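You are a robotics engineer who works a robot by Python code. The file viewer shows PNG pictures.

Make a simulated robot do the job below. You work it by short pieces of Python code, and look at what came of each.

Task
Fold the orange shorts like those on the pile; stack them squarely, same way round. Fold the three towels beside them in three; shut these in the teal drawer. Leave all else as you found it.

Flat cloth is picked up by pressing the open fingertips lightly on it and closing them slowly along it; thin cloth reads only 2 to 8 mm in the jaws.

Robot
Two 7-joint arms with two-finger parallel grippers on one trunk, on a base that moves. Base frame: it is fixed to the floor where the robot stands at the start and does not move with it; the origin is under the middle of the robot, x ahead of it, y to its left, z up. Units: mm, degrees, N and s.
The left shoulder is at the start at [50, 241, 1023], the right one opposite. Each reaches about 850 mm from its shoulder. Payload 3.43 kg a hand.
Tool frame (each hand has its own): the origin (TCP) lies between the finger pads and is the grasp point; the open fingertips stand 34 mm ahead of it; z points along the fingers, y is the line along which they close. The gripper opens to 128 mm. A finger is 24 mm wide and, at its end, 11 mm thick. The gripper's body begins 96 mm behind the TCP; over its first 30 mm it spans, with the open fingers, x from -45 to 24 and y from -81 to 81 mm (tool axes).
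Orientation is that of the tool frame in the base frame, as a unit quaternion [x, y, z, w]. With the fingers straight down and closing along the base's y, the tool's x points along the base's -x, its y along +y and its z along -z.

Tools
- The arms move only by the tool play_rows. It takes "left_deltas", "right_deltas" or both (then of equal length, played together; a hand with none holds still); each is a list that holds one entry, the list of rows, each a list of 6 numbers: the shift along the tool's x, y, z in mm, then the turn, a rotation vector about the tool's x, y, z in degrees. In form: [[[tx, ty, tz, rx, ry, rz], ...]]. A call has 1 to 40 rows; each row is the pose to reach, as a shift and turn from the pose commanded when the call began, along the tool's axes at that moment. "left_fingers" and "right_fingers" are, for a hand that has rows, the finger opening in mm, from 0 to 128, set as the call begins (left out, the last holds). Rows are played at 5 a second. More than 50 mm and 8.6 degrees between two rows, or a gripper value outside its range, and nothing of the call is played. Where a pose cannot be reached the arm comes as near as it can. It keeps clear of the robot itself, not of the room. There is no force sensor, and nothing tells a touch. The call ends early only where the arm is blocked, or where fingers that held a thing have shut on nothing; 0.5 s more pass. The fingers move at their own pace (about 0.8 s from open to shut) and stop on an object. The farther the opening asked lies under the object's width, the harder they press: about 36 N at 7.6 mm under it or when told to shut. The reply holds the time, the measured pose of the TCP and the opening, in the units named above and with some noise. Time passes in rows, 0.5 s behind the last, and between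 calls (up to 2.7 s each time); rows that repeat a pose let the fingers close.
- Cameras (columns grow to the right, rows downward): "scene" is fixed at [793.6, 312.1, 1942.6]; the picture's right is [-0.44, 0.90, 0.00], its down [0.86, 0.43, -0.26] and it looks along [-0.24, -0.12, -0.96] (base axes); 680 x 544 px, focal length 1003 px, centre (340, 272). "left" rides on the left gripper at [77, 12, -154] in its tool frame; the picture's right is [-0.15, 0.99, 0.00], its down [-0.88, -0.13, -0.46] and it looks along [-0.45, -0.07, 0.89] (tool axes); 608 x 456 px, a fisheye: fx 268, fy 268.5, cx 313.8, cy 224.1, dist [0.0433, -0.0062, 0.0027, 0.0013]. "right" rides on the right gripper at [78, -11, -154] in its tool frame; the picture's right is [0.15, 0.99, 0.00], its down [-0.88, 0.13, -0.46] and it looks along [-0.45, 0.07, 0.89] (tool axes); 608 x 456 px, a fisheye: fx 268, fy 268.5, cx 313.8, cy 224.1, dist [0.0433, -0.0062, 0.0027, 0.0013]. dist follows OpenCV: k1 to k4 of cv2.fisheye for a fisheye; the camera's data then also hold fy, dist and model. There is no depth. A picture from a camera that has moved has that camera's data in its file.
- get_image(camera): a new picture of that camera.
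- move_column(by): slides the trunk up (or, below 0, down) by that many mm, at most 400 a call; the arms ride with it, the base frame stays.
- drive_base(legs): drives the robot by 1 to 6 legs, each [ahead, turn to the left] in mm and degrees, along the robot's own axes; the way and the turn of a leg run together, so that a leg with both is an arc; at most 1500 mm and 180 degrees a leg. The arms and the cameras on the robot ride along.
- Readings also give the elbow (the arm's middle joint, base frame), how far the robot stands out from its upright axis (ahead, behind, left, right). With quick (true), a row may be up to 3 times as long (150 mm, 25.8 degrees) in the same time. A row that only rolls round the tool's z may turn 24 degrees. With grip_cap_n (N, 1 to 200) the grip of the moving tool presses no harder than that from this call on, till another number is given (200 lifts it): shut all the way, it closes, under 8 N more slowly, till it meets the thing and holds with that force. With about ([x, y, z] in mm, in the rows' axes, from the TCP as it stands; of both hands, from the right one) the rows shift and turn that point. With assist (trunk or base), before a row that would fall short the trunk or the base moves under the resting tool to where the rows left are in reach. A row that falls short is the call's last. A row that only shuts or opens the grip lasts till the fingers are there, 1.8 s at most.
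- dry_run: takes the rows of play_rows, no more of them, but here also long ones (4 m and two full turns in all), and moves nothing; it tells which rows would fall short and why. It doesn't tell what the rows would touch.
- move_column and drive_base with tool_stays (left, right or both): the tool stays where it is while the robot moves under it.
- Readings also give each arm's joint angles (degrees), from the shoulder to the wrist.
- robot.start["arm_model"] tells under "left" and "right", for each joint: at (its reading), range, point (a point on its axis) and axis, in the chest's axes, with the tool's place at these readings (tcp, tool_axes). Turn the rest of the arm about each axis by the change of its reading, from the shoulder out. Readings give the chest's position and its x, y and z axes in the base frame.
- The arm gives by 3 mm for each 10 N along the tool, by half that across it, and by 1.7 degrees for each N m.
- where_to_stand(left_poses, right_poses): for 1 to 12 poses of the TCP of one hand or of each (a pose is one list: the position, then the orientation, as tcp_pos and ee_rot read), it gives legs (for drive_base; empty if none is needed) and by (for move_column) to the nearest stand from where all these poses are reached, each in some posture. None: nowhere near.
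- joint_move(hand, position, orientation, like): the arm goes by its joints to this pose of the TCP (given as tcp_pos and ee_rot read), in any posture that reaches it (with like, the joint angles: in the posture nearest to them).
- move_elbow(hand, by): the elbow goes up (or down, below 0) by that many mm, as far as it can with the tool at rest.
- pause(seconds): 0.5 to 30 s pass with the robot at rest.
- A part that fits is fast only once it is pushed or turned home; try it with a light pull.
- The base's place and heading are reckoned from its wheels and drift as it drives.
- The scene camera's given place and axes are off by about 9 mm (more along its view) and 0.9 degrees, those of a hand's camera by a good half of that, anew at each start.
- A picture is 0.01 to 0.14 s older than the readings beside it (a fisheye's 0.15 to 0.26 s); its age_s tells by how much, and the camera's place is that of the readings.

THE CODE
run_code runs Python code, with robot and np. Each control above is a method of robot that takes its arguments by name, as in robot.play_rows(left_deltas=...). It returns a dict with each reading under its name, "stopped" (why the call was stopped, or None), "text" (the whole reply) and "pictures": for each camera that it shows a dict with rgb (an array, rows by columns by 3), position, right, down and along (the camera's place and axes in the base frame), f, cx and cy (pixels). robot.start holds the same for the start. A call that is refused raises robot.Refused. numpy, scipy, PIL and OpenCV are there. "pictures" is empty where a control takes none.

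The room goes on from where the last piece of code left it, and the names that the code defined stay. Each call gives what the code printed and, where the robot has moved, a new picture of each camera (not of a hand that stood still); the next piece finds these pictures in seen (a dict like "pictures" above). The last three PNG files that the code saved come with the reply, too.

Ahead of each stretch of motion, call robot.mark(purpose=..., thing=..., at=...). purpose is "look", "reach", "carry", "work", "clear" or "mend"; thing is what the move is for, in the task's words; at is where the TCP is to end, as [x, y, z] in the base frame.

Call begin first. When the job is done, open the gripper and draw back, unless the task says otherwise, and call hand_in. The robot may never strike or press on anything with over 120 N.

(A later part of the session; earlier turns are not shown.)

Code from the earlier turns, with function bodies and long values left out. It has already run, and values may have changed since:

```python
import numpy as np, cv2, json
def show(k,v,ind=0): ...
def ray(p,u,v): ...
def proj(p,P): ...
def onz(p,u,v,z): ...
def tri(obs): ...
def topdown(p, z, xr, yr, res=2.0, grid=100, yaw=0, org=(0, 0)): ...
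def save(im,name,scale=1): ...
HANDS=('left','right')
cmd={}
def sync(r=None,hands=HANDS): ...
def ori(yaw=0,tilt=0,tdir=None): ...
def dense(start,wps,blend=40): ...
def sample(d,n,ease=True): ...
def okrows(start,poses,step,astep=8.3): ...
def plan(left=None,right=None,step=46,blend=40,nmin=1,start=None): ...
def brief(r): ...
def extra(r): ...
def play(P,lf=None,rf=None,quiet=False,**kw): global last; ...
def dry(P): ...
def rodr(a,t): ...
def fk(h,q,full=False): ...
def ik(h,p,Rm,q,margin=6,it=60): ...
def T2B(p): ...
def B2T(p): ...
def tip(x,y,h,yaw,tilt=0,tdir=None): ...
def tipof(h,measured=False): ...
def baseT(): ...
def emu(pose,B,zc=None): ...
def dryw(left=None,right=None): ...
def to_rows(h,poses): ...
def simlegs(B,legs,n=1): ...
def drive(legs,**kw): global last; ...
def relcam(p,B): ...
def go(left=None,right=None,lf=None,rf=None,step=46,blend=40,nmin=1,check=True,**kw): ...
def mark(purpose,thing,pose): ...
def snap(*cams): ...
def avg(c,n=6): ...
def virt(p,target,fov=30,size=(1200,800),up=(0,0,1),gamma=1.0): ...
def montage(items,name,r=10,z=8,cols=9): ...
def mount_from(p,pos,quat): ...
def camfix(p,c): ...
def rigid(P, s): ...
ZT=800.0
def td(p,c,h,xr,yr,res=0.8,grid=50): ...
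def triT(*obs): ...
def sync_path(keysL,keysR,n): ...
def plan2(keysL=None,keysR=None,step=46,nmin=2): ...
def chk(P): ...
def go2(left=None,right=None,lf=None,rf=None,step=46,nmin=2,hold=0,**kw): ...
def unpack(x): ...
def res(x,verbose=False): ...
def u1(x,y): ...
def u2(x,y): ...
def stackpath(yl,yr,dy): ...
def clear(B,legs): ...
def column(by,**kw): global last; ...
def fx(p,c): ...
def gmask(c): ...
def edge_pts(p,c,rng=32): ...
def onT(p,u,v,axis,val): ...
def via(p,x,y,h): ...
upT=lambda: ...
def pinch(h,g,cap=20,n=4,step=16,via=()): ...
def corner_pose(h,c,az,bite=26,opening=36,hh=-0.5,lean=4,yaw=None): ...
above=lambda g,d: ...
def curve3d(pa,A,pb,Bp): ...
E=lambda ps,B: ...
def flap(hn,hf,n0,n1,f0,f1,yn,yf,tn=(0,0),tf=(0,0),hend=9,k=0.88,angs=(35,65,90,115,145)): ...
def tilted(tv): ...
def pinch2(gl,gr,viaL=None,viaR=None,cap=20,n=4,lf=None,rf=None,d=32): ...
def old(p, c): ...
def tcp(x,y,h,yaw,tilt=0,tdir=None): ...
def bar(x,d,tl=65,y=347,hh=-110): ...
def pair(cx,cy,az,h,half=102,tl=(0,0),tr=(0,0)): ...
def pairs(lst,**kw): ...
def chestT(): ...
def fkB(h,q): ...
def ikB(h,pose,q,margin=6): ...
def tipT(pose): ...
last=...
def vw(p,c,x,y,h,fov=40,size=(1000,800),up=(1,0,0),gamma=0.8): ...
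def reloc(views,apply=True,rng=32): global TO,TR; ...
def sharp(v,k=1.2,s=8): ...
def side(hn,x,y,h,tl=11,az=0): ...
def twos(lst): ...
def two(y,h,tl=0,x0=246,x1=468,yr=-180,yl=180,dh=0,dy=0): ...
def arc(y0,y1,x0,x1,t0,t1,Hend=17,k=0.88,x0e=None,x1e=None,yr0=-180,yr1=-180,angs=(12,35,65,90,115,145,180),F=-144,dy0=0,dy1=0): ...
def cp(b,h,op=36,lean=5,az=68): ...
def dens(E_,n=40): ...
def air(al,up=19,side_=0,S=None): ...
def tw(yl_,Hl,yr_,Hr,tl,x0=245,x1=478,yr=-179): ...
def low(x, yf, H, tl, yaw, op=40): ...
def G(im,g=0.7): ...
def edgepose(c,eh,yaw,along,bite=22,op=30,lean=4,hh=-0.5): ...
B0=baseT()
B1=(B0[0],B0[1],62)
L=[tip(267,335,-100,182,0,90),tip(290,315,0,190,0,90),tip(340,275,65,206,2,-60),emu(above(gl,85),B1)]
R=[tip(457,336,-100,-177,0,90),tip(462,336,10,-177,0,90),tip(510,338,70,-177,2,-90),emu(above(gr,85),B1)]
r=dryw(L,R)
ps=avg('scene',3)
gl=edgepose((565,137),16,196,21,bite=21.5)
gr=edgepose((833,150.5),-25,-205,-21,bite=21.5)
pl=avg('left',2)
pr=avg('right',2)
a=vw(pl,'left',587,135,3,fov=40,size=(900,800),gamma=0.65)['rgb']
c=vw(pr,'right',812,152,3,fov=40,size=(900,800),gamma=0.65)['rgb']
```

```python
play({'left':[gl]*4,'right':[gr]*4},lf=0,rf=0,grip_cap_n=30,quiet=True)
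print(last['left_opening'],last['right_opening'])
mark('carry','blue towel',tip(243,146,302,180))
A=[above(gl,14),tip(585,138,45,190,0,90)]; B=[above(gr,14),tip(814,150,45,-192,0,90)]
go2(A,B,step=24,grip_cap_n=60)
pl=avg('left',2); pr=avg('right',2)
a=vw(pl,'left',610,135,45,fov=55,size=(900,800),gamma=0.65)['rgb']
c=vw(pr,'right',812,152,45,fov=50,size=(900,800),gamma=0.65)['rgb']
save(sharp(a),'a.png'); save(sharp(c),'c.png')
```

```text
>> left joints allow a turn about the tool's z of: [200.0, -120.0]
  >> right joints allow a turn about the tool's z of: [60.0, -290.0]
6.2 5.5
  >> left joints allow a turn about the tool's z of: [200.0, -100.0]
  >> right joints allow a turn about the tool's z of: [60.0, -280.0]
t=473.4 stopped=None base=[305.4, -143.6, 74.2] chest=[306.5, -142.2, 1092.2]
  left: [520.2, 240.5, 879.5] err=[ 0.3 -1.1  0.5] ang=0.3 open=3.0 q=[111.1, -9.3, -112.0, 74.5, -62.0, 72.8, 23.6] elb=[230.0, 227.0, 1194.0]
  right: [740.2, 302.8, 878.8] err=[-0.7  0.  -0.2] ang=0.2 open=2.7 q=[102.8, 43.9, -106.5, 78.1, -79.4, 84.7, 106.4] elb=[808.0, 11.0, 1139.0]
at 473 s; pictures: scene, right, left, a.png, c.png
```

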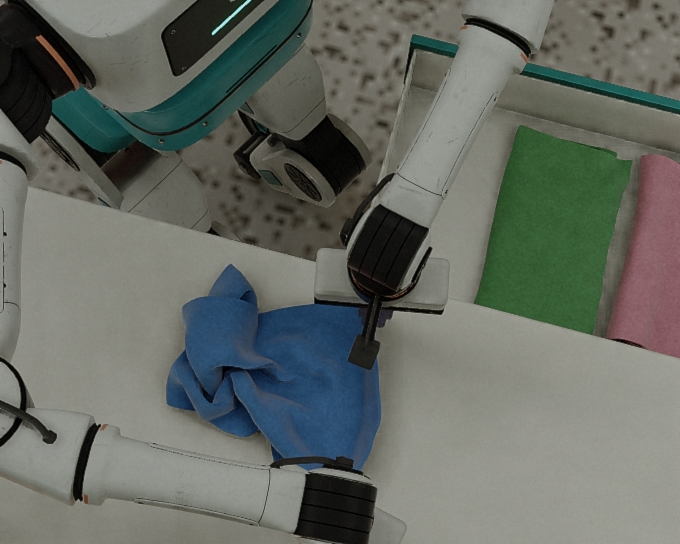

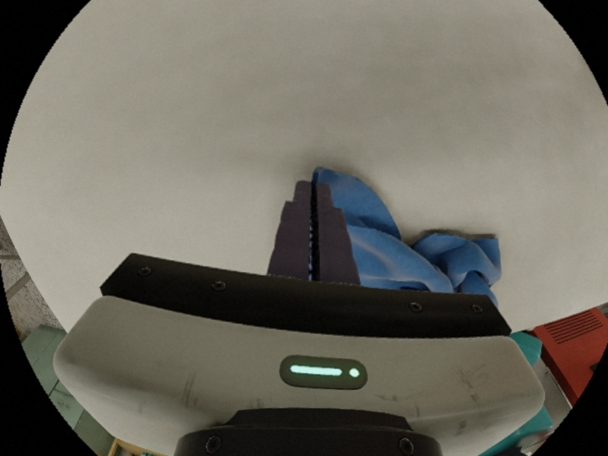

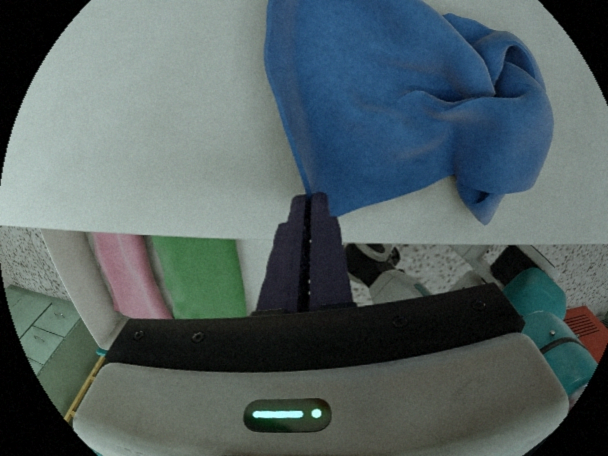

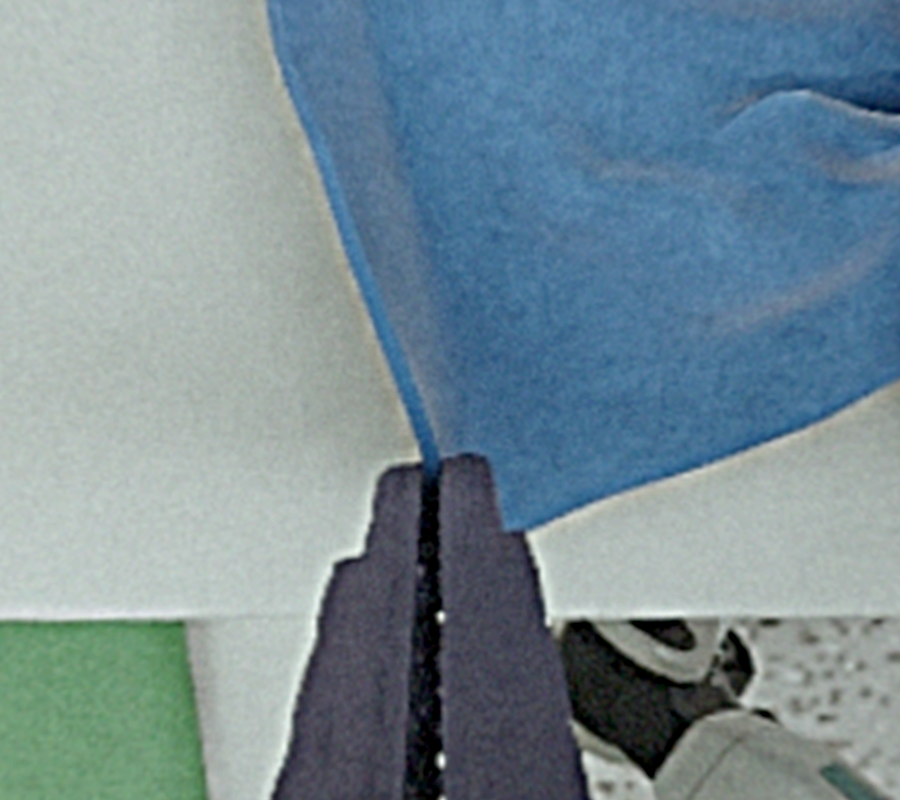

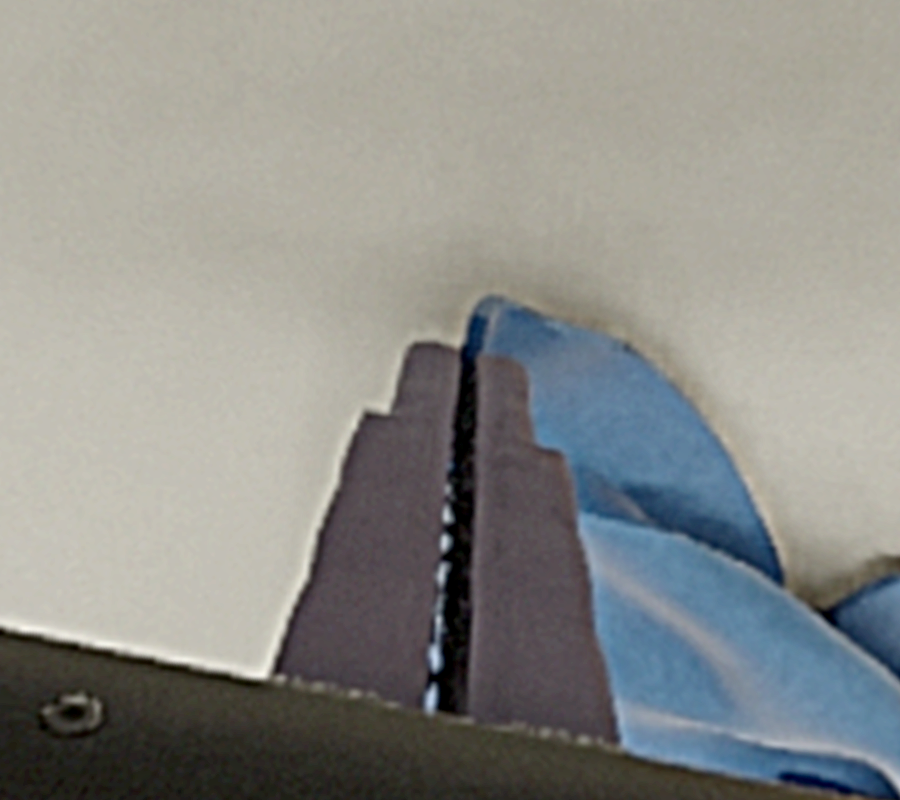

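```python
keys=[(580,135,140,2,183,-183),(555,138,280,13,180,-180),(525,150,425,28,180,-180)]
A=[tip(x,y,h,yl,t,90) for x,y,h,t,yl,yr in keys]; B=[tip(x+236,y+(6,2,0)[i],h,yr,t,90) for i,(x,y,h,t,yl,yr) in enumerate(keys)]
r=dryw(A,B)
for h,g in (('left',A[-1]),('right',B[-1])): print(ikB(h,g,np.array(last[h+'_joint angles'])))
```

```text
every row is in reach
(array([ 152.5,  -12.2, -101.3,   53. ,  -55.3,  109. ,   -1.9]), np.float64(0.12910996044826265))
(array([135.3,  42.5, -88.8,  70.7, -69.2, 102.1,  97.8]), np.float64(0.09622460361074199))
at 473 s; pictures: scene
```

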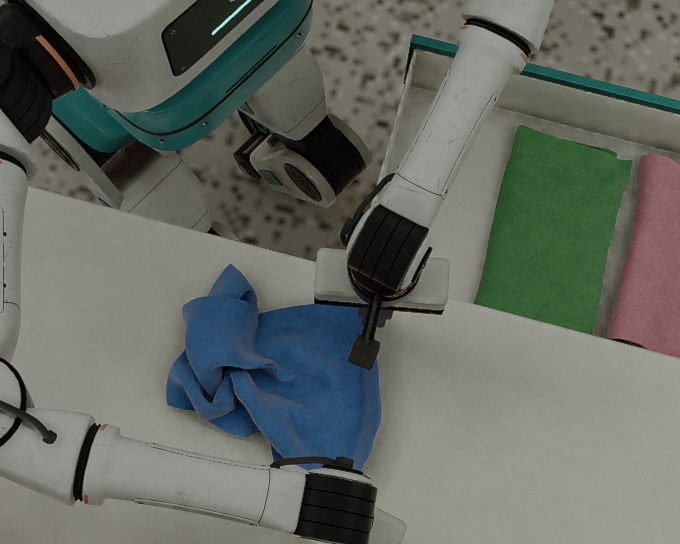

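```python
A[-1]=tip(522,150,436,180,29,90); B[-1]=tip(758,150,436,-180,29,90)
go2(A,B,step=36,hold=1)
pl=avg('left',3); pr=avg('right',3)
a=vw(pl,'left',640,150,150,fov=80,size=(900,900),gamma=0.65)['rgb']
c=vw(pr,'right',700,150,150,fov=70,size=(900,900),gamma=0.65)['rgb']
save(sharp(a),'a.png'); save(sharp(c),'c.png')
```

```text
>> left joints allow a turn about the tool's z of: [170.0, -30.0]
  >> right joints allow a turn about the tool's z of: [80.0, -270.0]
t=476.7 stopped=None base=[305.4, -143.6, 74.2] chest=[306.5, -142.1, 1092.4]
  left: [459.0, 222.4, 1265.3] err=[-0.3 -1.2 -0.4] ang=0.1 open=2.9 q=[151.2, -12.0, -96.7, 52.0, -60.0, 112.0, -1.5] elb=[208.0, 89.0, 1353.0]
  right: [689.0, 273.3, 1265.1] err=[-0.8 -1.3 -0.6] ang=0.2 open=2.7 q=[136.3, 42.3, -88.5, 70.5, -69.0, 102.1, 98.1] elb=[784.0, -49.0, 1268.0]
at 477 s; pictures: scene, right, left, a.png, c.png
```

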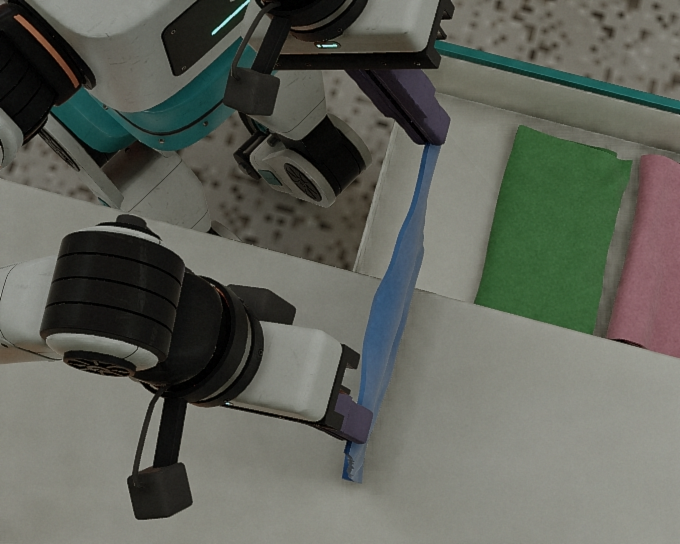

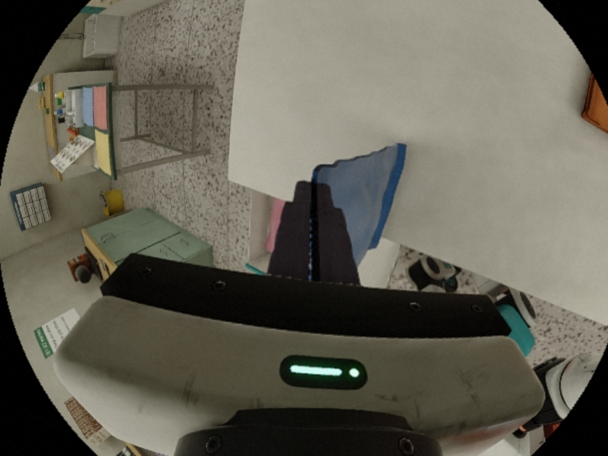

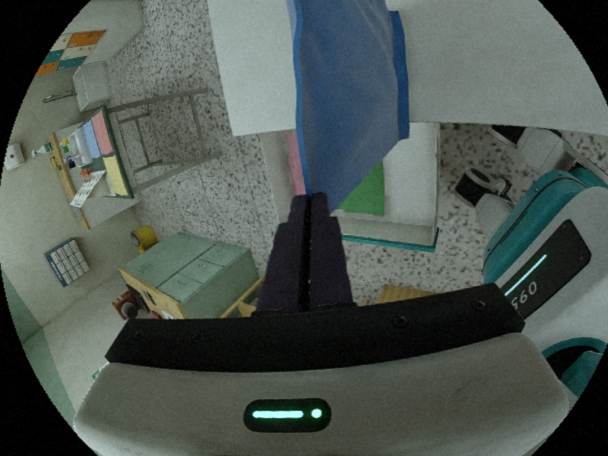

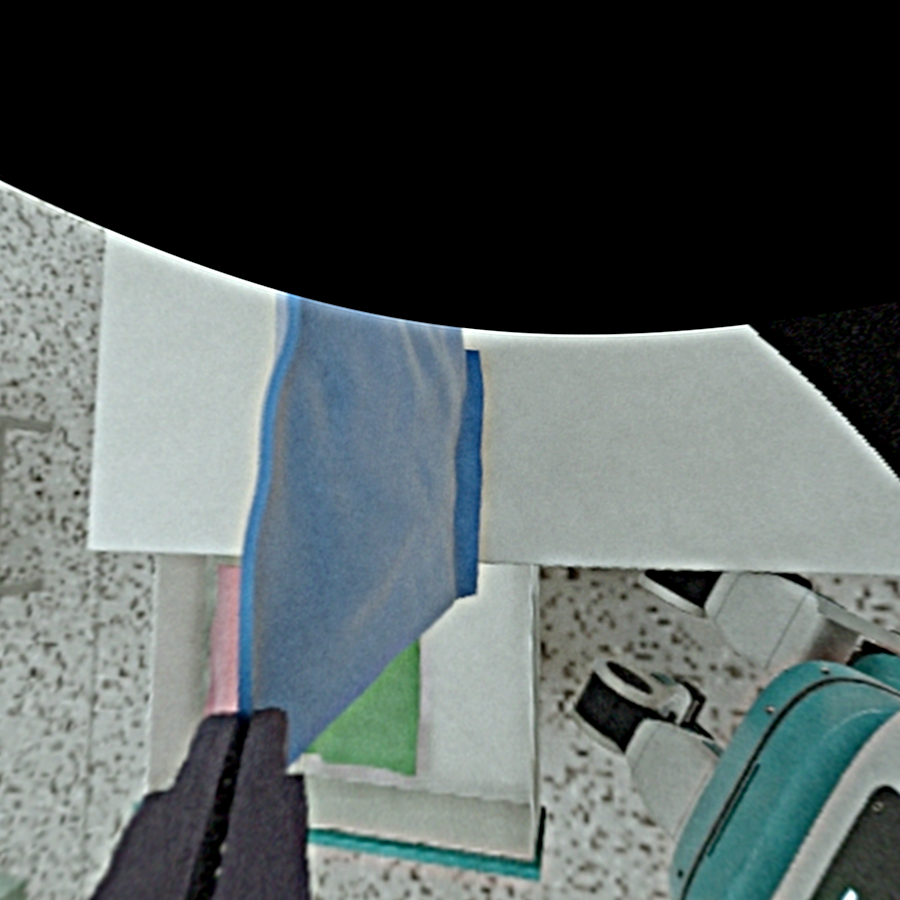

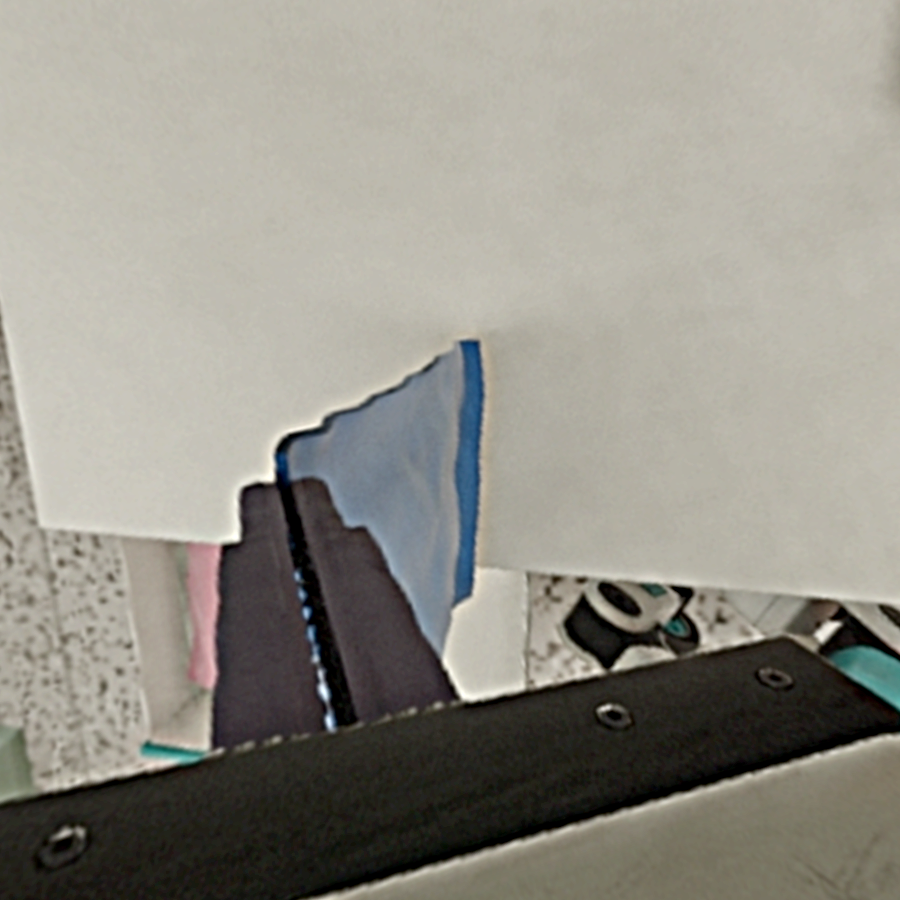

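```python
pl=avg('left',6); pr=avg('right',6); ps=avg('scene',4)
vL=vw(pl,'left',640,140,0,fov=40,size=(700,1000),gamma=0.65); vR=vw(pr,'right',640,140,0,fov=36,size=(700,1000),gamma=0.65)
save(sharp(vL['rgb']),'a.png'); save(sharp(vR['rgb']),'c.png'); save(G(td(ps,'scene',2,(400,860),(60,240),0.4,20)),'b.png')
for p,cn in ((pl,'left'),(pr,'right')): print(B2T(fx(p,cn)['position'])-[0,0,ZT])
```

```text
[600.   45.1 593. ]
[829.4  61.6 611.6]
at 479 s; pictures: a.png, c.png, b.png
```

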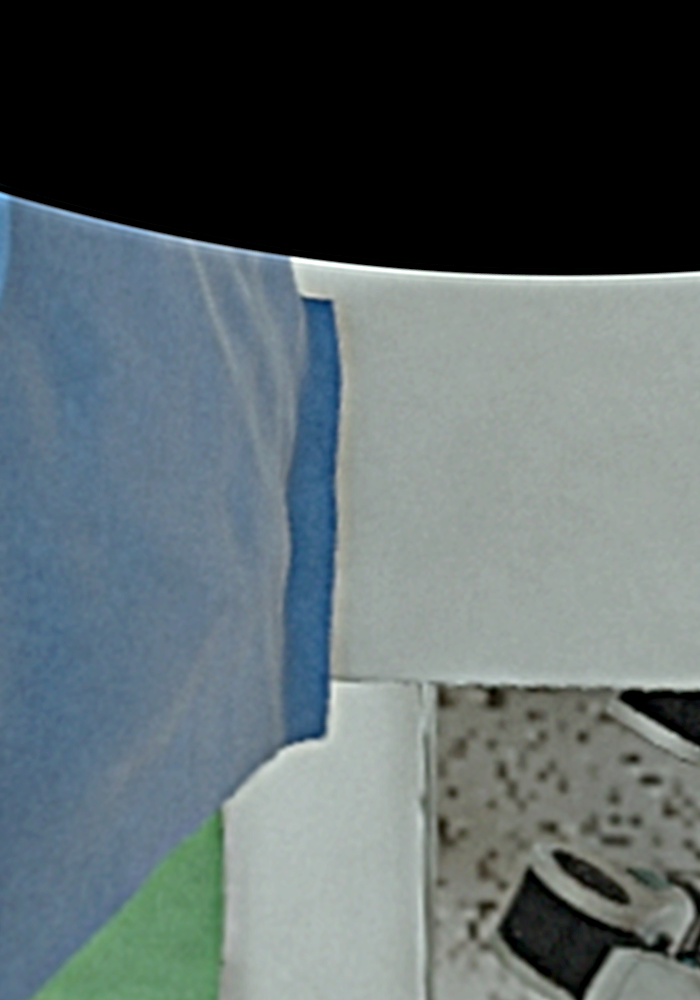

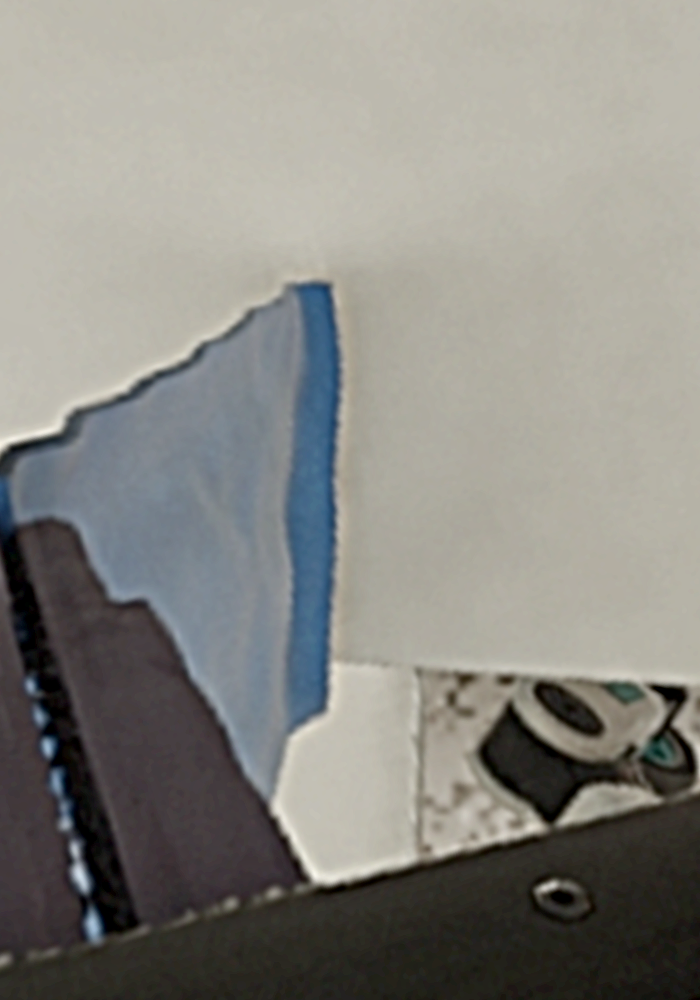

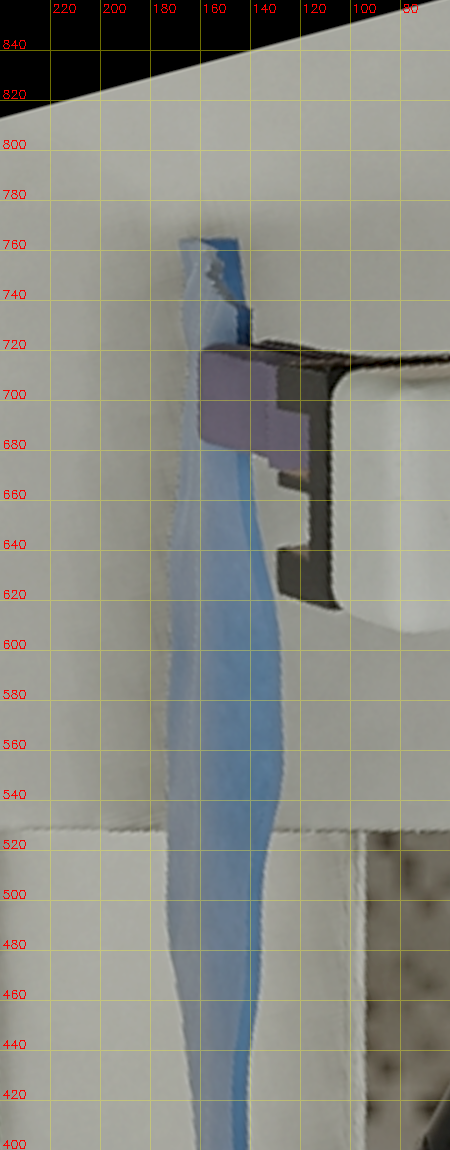

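```python
print('far',triT((vL,332,298),(vR,331,283))); print('near',triT((vL,327,738),(vR,327,711)))
for q in ((303,298),(287,480),(283,745)): print(onT(vL,*q,2,10))
for q in ((332,298),(341,380),(335,560),(327,738)): print(onT(vL,*q,2,3))
```

```text
far (array([768.2, 150.7,   3.1]), [0.3, 0.3])
near (array([489.9, 157.2, -15.6]), [0.0, 0.0])
[767.  168.3  10. ]
[652.2 178.1  10. ]
[489.6 179.9  10. ]
[768.2 151.1   3. ]
[715.5 145.3   3. ]
[602.5 149.    3. ]
[493.3 153.8   3. ]
at 479 s; pictures: none, as the robot has not moved
```

```python
B=baseT(); legs=[(-72,88.7-B[2])]; B2=simlegs(B,legs)[-1]; print(B,B2,clear(B,legs))
k=dict(x0=243,x1=479,dh=0,yr=-178)
a,b=twos([(160,380,10,k),(146,335,3,k),(152,315,2,k),(188,283,2,k),(260,220,4,k),(340,146,9,k)])
S=[tw(410,222,410,222,17,243,479,-178),tw(440,170,440,170,23,243,479,-178),tw(322,40,322,40,14,243,479,-178)]
a+=[s[0] for s in S]; b+=[s[1] for s in S]
r=dryw(E(a,B2),E(b,B2))
for h,ps_ in (('left',a),('right',b)):
    q=np.array(last[h+'_joint angles'])
    for g in E(ps_,B2):
        q,e=ikB(h,g,q); print(h,q.round(),round(e,1))
```

```text
[ 292.4 -191.8   61.7] [ 274.1 -260.7   88.7] (array([ 274.1, -260.7,   88.7]), 510, 302)
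every row is in reach
left [139.  12. -92.  71. -55. 107. -25.] 0.2
left [134.  14. -93.  76. -52. 106. -22.] 0.0
left [132.  14. -94.  78. -53. 104. -22.] 0.0
left [128.  13. -96.  75. -57. 101. -26.] 0.0
left [ 120.   10. -101.   67.  -64.   95.  -33.] 0.2
left [ 111.    6. -105.   56.  -72.   85.  -41.] 0.0
left [ 103.    1. -109.   46.  -80.   73.  -45.] 0.0
left [  97.    0. -113.   46.  -86.   63.  -42.] 0.2
left [  92.    7. -120.   70.  -92.   57.  -23.] 0.1
right [ 144.   35. -101.   83.  -55.  109.  138.] 0.0
right [ 141.   37. -102.   88.  -52.  108.  140.] 0.0
right [ 139.   37. -103.   89.  -53.  106.  140.] 0.0
right [ 134.   36. -105.   86.  -57.  102.  137.] 0.0
right [ 125.   32. -108.   79.  -64.   94.  131.] 0.2
right [ 115.   27. -111.   69.  -72.   83.  125.] 0.0
right [ 106.   23. -113.   60.  -79.   69.  123.] 0.2
right [ 100.   22. -115.   60.  -85.   58.  126.] 0.1
right [  95.   29. -124.   81.  -93.   51.  142.] 0.0
at 479 s; pictures: scene
```

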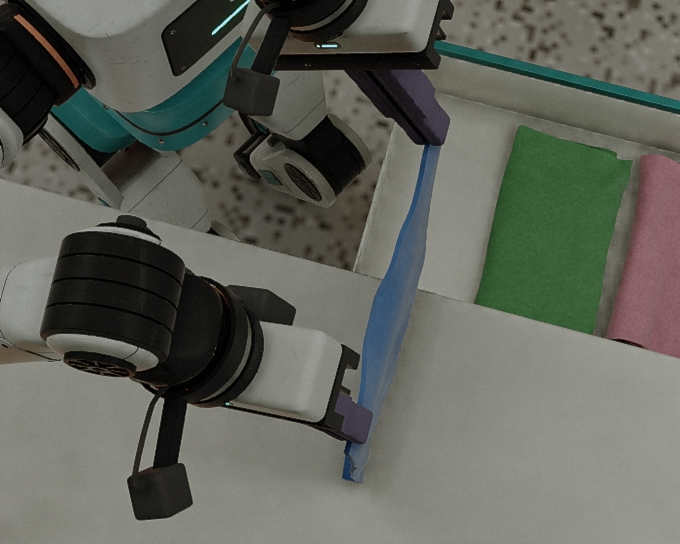

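```python
drive(legs)
print(tipof('left'),tipof('right'))
pl=avg('left',2); pr=avg('right',2)
```

```text
t=480.6 stopped=None base=[301.3, -215.2, 101.4] chest=[303.9, -212.6, 1092.4]
  left: [273.9, 181.7, 1265.6] err=[0. 0. 0.] ang=0.0 open=2.9 q=[151.2, -12.5, -96.8, 51.3, -60.1, 112.3, -1.5] elb=[113.1, -52.0, 1353.0]
  right: [455.0, 331.6, 1264.7] err=[0. 0. 0.] ang=0.0 open=2.7 q=[136.2, 42.4, -88.4, 70.6, -69.0, 102.1, 98.2] elb=[686.0, 87.0, 1268.0]
baseT [ 272.9 -260.8   88.9]
[324.3 147.2 435.8] [533.6 254.6 435. ]
at 481 s; pictures: scene, right, left
```

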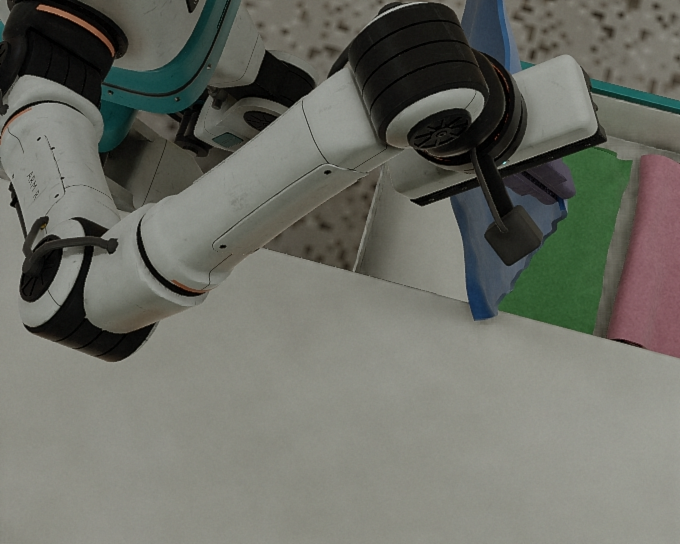

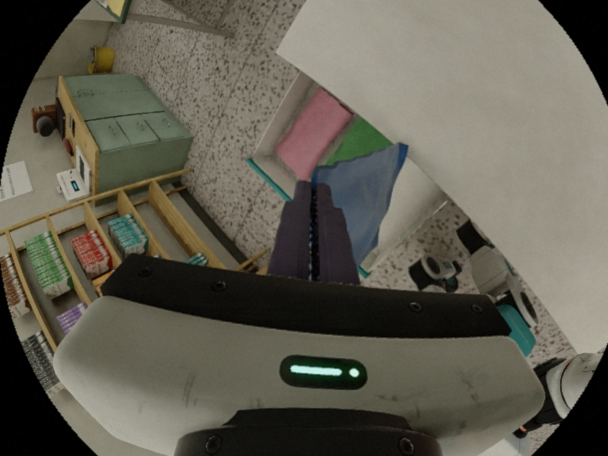

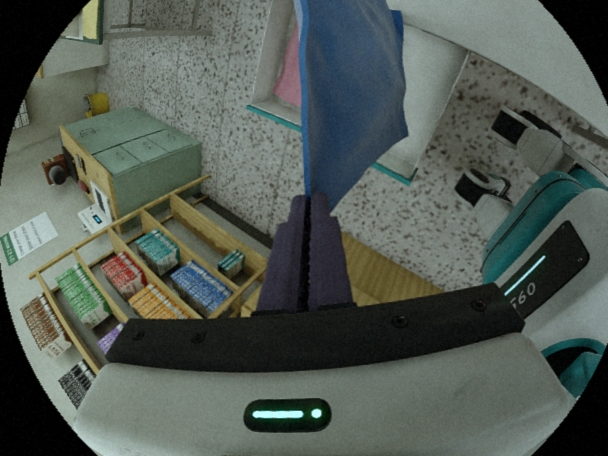

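```python
k=dict(x0=252,x1=488,dh=0,yr=-178)
a,b=twos([(165,400,12,k)])
am=tip(282,152,428,193,21,103); bm=tip(512,206,428,-166,21,103)
mark('carry','blue towel',a[-1])
go2([am]+a,[bm]+b,step=15,hold=3)
for i in range(3): p=snap()
pl=avg('left',5); pr=avg('right',5); ps=avg('scene',3)
reloc([('left',pl),('right',pr)],rng=25); print(baseT(),tipof('left'),tipof('right'))
vL=vw(pl,'left',360,165,-50,fov=44,size=(800,1000),gamma=0.65); vR=vw(pr,'right',360,165,-50,fov=38,size=(800,1000),gamma=0.65)
save(sharp(vL['rgb']),'a.png'); save(sharp(vR['rgb']),'c.png')
```

```text
>> left joints allow a turn about the tool's z of: [150.0, -220.0]
  >> right joints allow a turn about the tool's z of: [40.0, -310.0]
t=484.1 stopped=None base=[301.2, -215.4, 101.4] chest=[303.6, -212.9, 1092.5]
  left: [189.8, 188.6, 1232.9] err=[-0.6 -0.5 -0.4] ang=0.2 open=2.9 q=[142.1, 9.3, -94.3, 66.7, -53.9, 107.1, -27.7] elb=[-11.0, -31.0, 1335.0]
  right: [421.3, 239.8, 1234.0] err=[ 0.4 -0.3  0.7] ang=0.2 open=2.7 q=[146.8, 34.7, -101.9, 80.3, -55.8, 109.8, 134.9] elb=[657.0, 63.0, 1313.0]
reloc [-23.28 -16.98  13.18] change [-1.8   2.55  0.7 ] {'x0': (97, 0.1), 'x1': (0, 0.0), 'y0': (0, 0.0), 'y1': (27, -0.1)}
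[ 270.7 -267.2   88.2] [255.2 159.  400. ] [491.2 156.1 400. ]
at 485 s; pictures: scene, right, left, a.png, c.png
```

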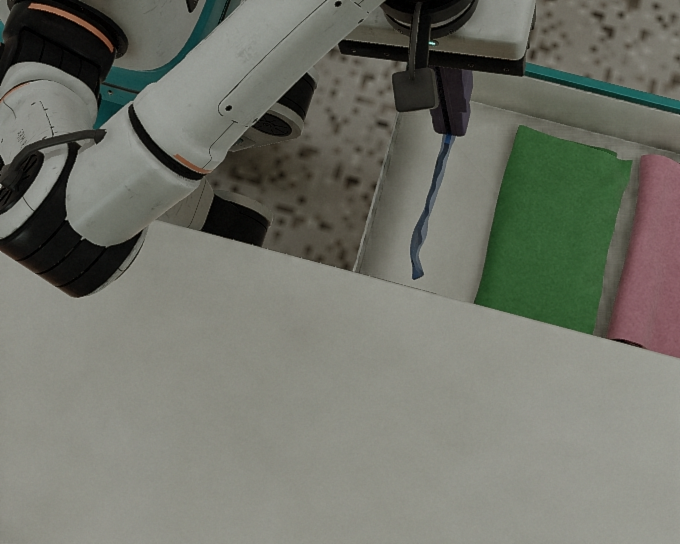

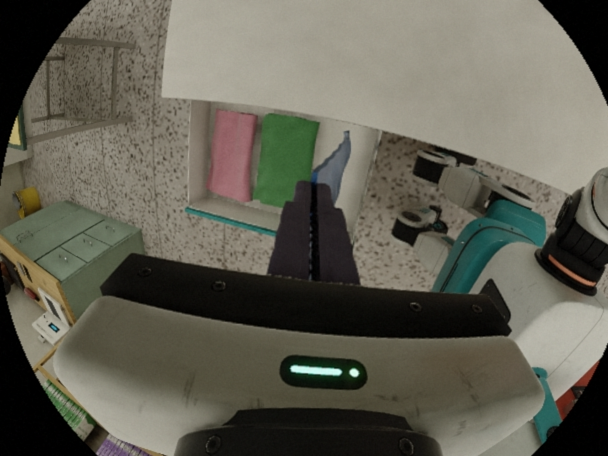

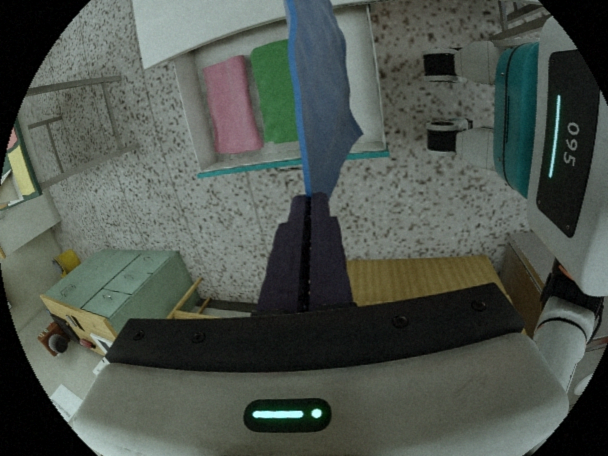

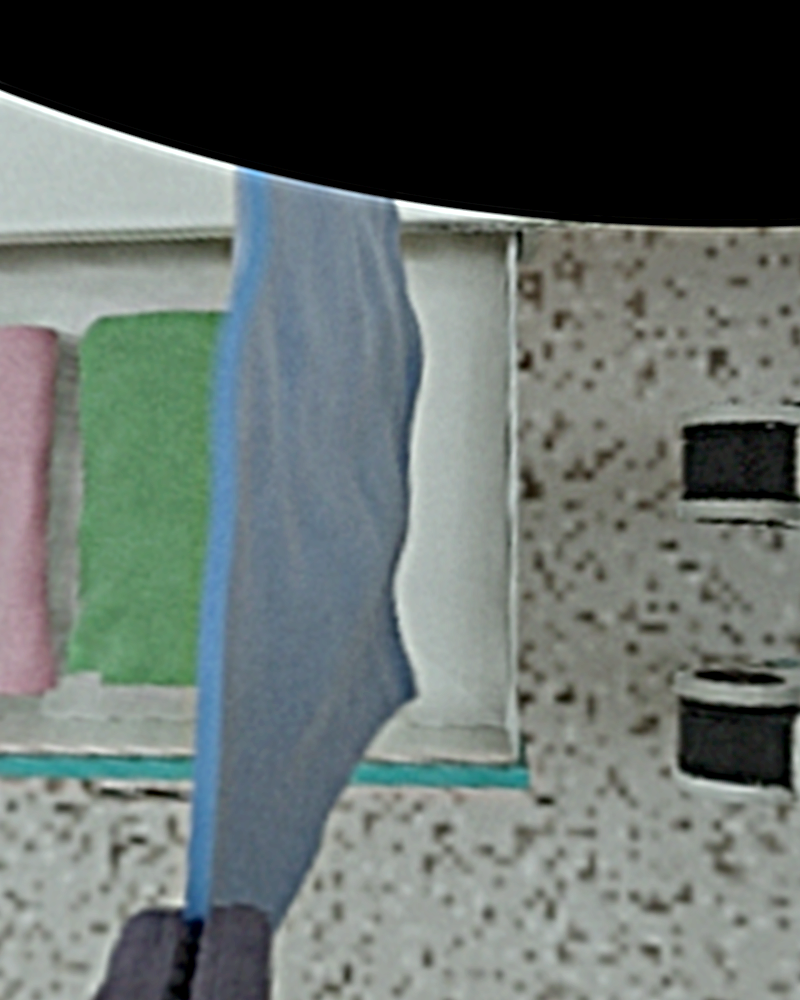

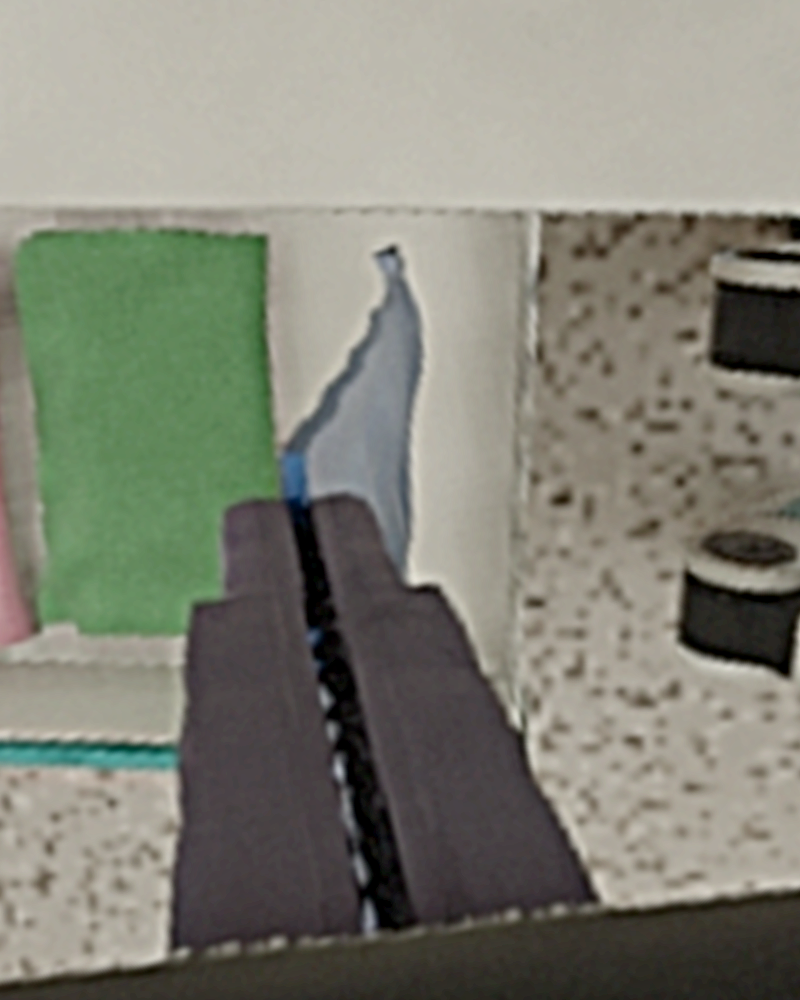

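```python
save(ps['rgb'][240:300,390:450],'b.png',12)
print('far',triT((fx(ps,'scene'),417.5,278.5),(vR,388,248)))
for h in (-40,-55,-70): print(h,onT(vR,388,248,2,h).round(1),onT(vL,415,697,2,h).round(1),onT(vL,423,365,2,h).round(1),onT(vL,394,595,2,h).round(1),onT(fx(ps,'scene'),417.5,278.5,2,h).round(1))
print([onT(vR,*q,2,-128).round(1) for q in ((267,235),(20,240),(40,625))],[onT(vL,*q,2,-52).round(1) for q in ((512,300),(512,700))])
```

```text
far (array([505.3, 171.4, -36.9]), [0.8, 0.8])
-40 [505.2 170.9 -40. ] [236.5 154.6 -40. ] [445.  149.4 -40. ] [299.8 167.8 -40. ] [504.1 172.3 -40. ]
-55 [503.9 171.9 -55. ] [234.2 155.8 -55. ] [447.7 150.5 -55. ] [299.1 169.4 -55. ] [499.9 172.6 -55. ]
-70 [502.5 173.  -70. ] [231.9 157.1 -70. ] [450.5 151.6 -70. ] [298.3 170.9 -70. ] [495.7 172.8 -70. ]
[array([ 504.7,  251.7, -128. ]), array([ 500.9,  407.2, -128. ]), array([ 240.2,  419.1, -128. ])] [array([488.2,  93. , -52. ]), array([233.7,  94.3, -52. ])]
at 485 s; pictures: b.png
```

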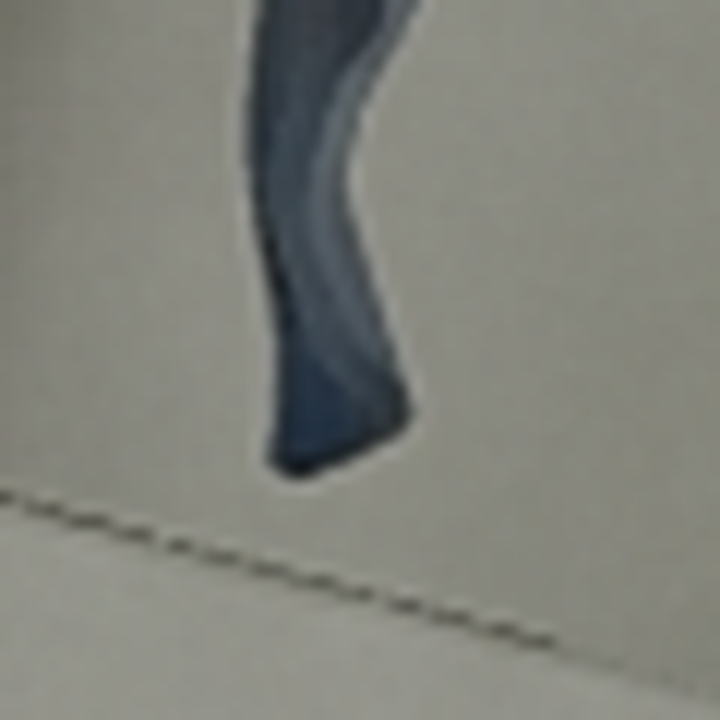

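```python
k=dict(x0=247,x1=483,dh=0,yr=-178)
a,b=twos([(150,360,7,k),(146,328,3,k),(154,311,2,k)])
a2,b2=twos([(192,280,2,k),(264,216,4,k),(343,140,9,k)])
mark('work','blue towel',two(300,-105)[0])
P1=plan2(a,b,14,nmin=4)
# one flowing path: slow down to the floor, then on
keysA=a+a2; keysB=b+b2
P=plan2(keysA,keysB,18); print(len(P['left'])); assert chk(P)
play(P)
pl=avg('left',4); pr=avg('right',4); ps=avg('scene',4)
save(G(td(pl,'left',-141,(180,560),(70,480),0.45,50)),'a.png'); save(G(td(pr,'right',-141,(180,560),(70,480),0.45,50)),'c.png'); save(G(td(ps,'scene',-141,(180,560),(70,480),0.45,50)),'b.png')
```

```text
22
  >> left joints allow a turn about the tool's z of: [130.0, -220.0]
  >> right joints allow a turn about the tool's z of: [50.0, -290.0]
t=489.7 stopped=None base=[301.2, -215.4, 101.4] chest=[303.6, -213.0, 1093.0]
  left: [140.1, 367.8, 973.8] err=[-0.1 -0.3  0.2] ang=0.2 open=2.9 q=[110.7, 4.2, -107.6, 53.2, -71.0, 84.2, -42.0] elb=[-5.0, 74.0, 1197.0]
  right: [369.3, 421.9, 973.7] err=[-0.7 -0.   0.1] ang=0.3 open=2.7 q=[115.0, 24.0, -114.6, 64.5, -68.7, 80.9, 121.9] elb=[583.1, 168.1, 1208.0]
at 490 s; pictures: scene, right, left, a.png, c.png, b.png
```

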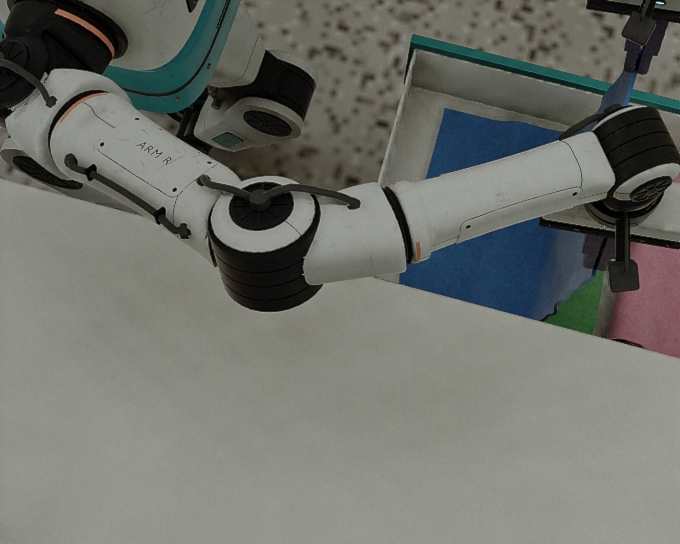

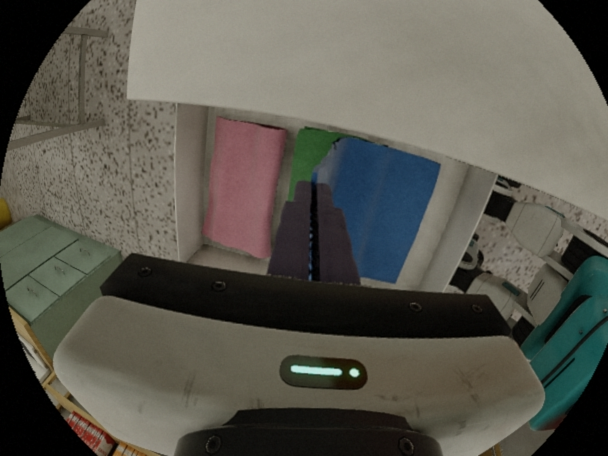

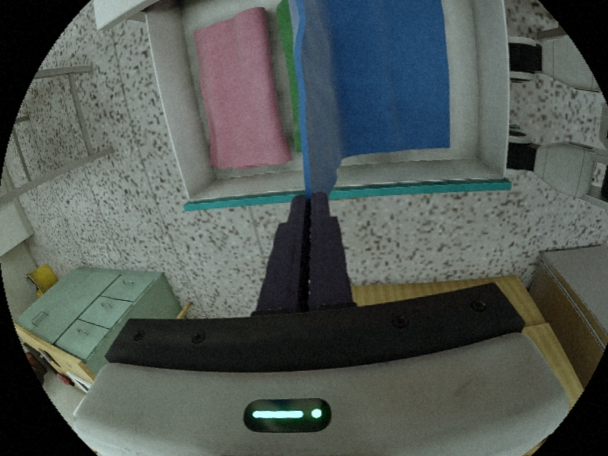

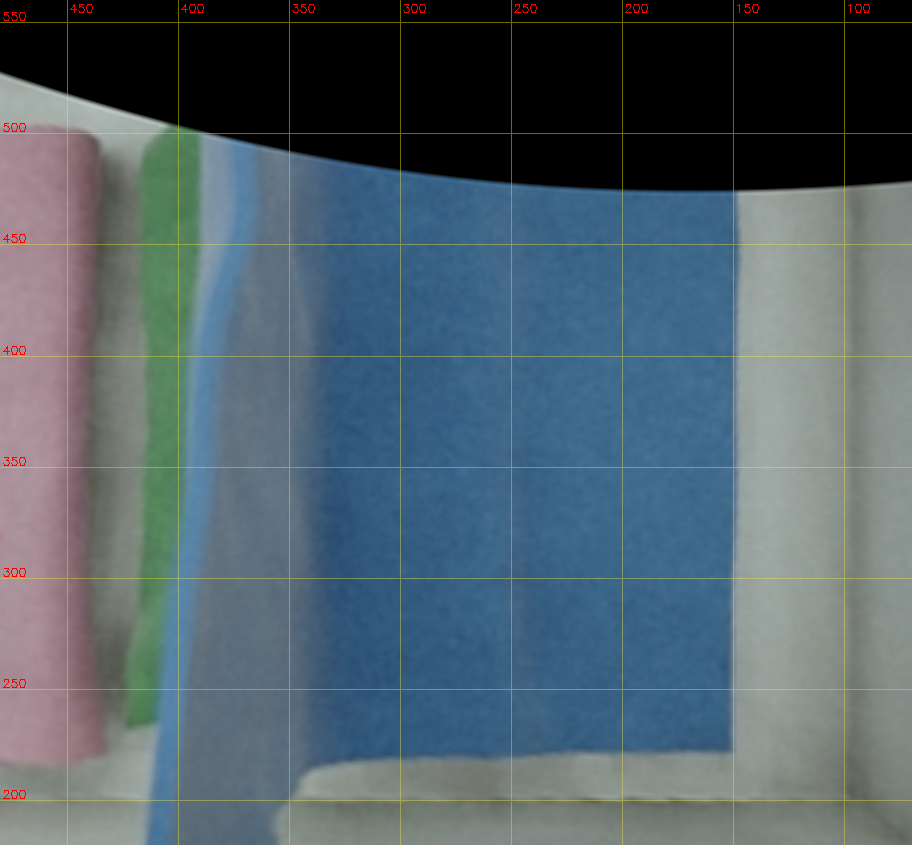

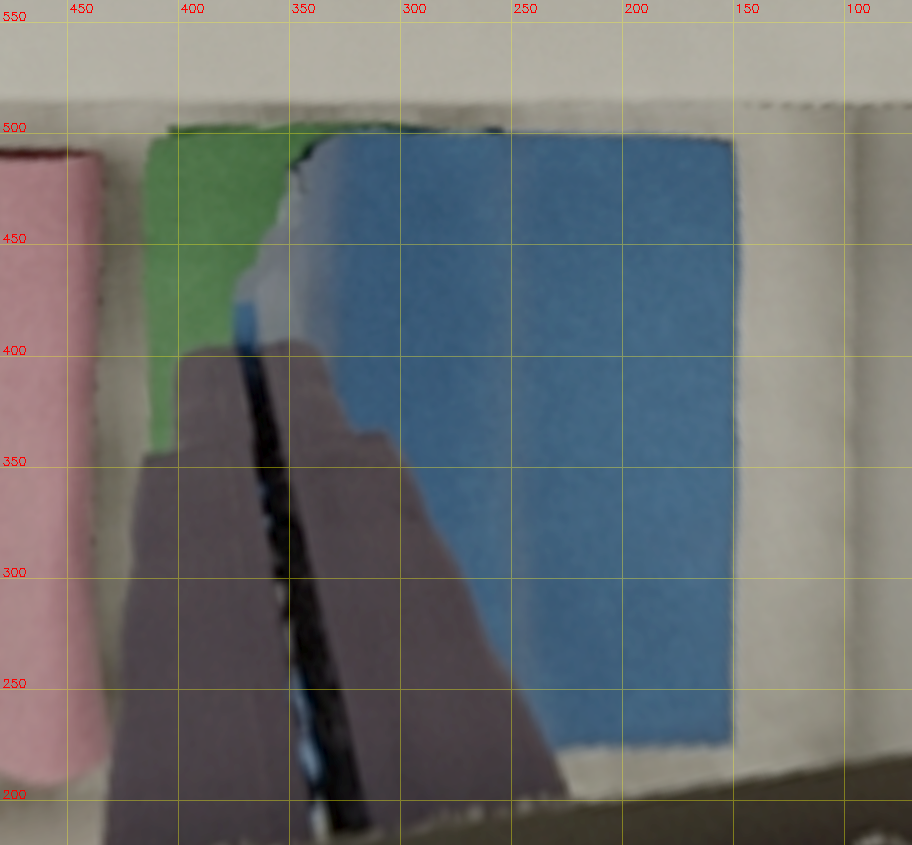

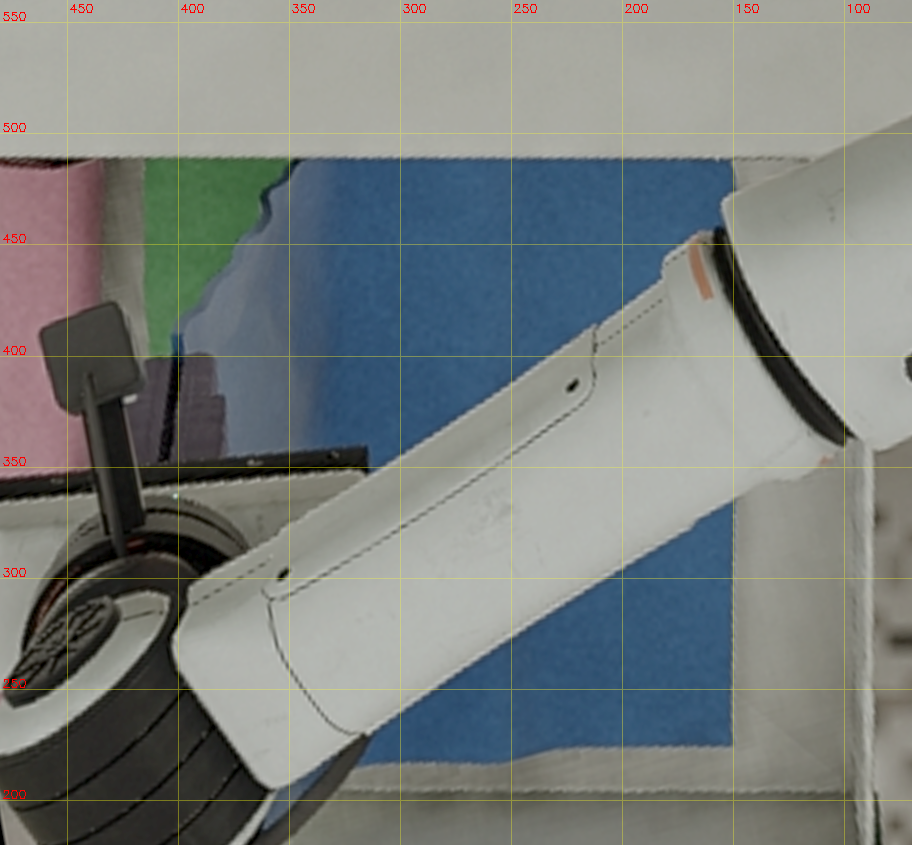

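```python
S=[tw(y,H,y,H,t,247,483,-178) for y,H,t in ((410,220,18),(462,178,28),(440,159,24),(385,129,18),(343,83,15),(328,37,14))]
a,b=[s[0] for s in S],[s[1] for s in S]
r=dryw(a,b); assert 'every row' in r['text']
mark('work','blue towel',a[-1])
go2(a,b,step=26)
pl=avg('left',4); pr=avg('right',4); ps=avg('scene',3)
save(G(td(pl,'left',-116,(180,460),(100,500),0.4,25)),'a.png'); save(G(td(pr,'right',-116,(300,560),(100,500),0.4,25)),'c.png'); save(G(td(ps,'scene',-116,(180,560),(100,500),0.4,25)),'b.png')
```

```text
every row is in reach
  >> left joints allow a turn about the tool's z of: [140.0, -200.0]
  >> right joints allow a turn about the tool's z of: [30.0, -310.0]
t=494.7 stopped=None base=[301.2, -215.3, 101.4] chest=[303.5, -213.0, 1092.5]
  left: [143.8, 351.6, 726.5] err=[-0.5  0.9  0.5] ang=0.3 open=2.9 q=[91.7, 5.0, -122.2, 65.1, -87.9, 55.1, -25.2] elb=[-15.0, 90.0, 1091.0]
  right: [373.6, 404.8, 727.5] err=[-0.5  0.3  1.5] ang=0.2 open=2.7 q=[95.2, 26.2, -125.8, 76.4, -88.8, 49.2, 138.9] elb=[592.0, 189.0, 1107.0]
at 495 s; pictures: scene, right, left, a.png, c.png, b.png
```

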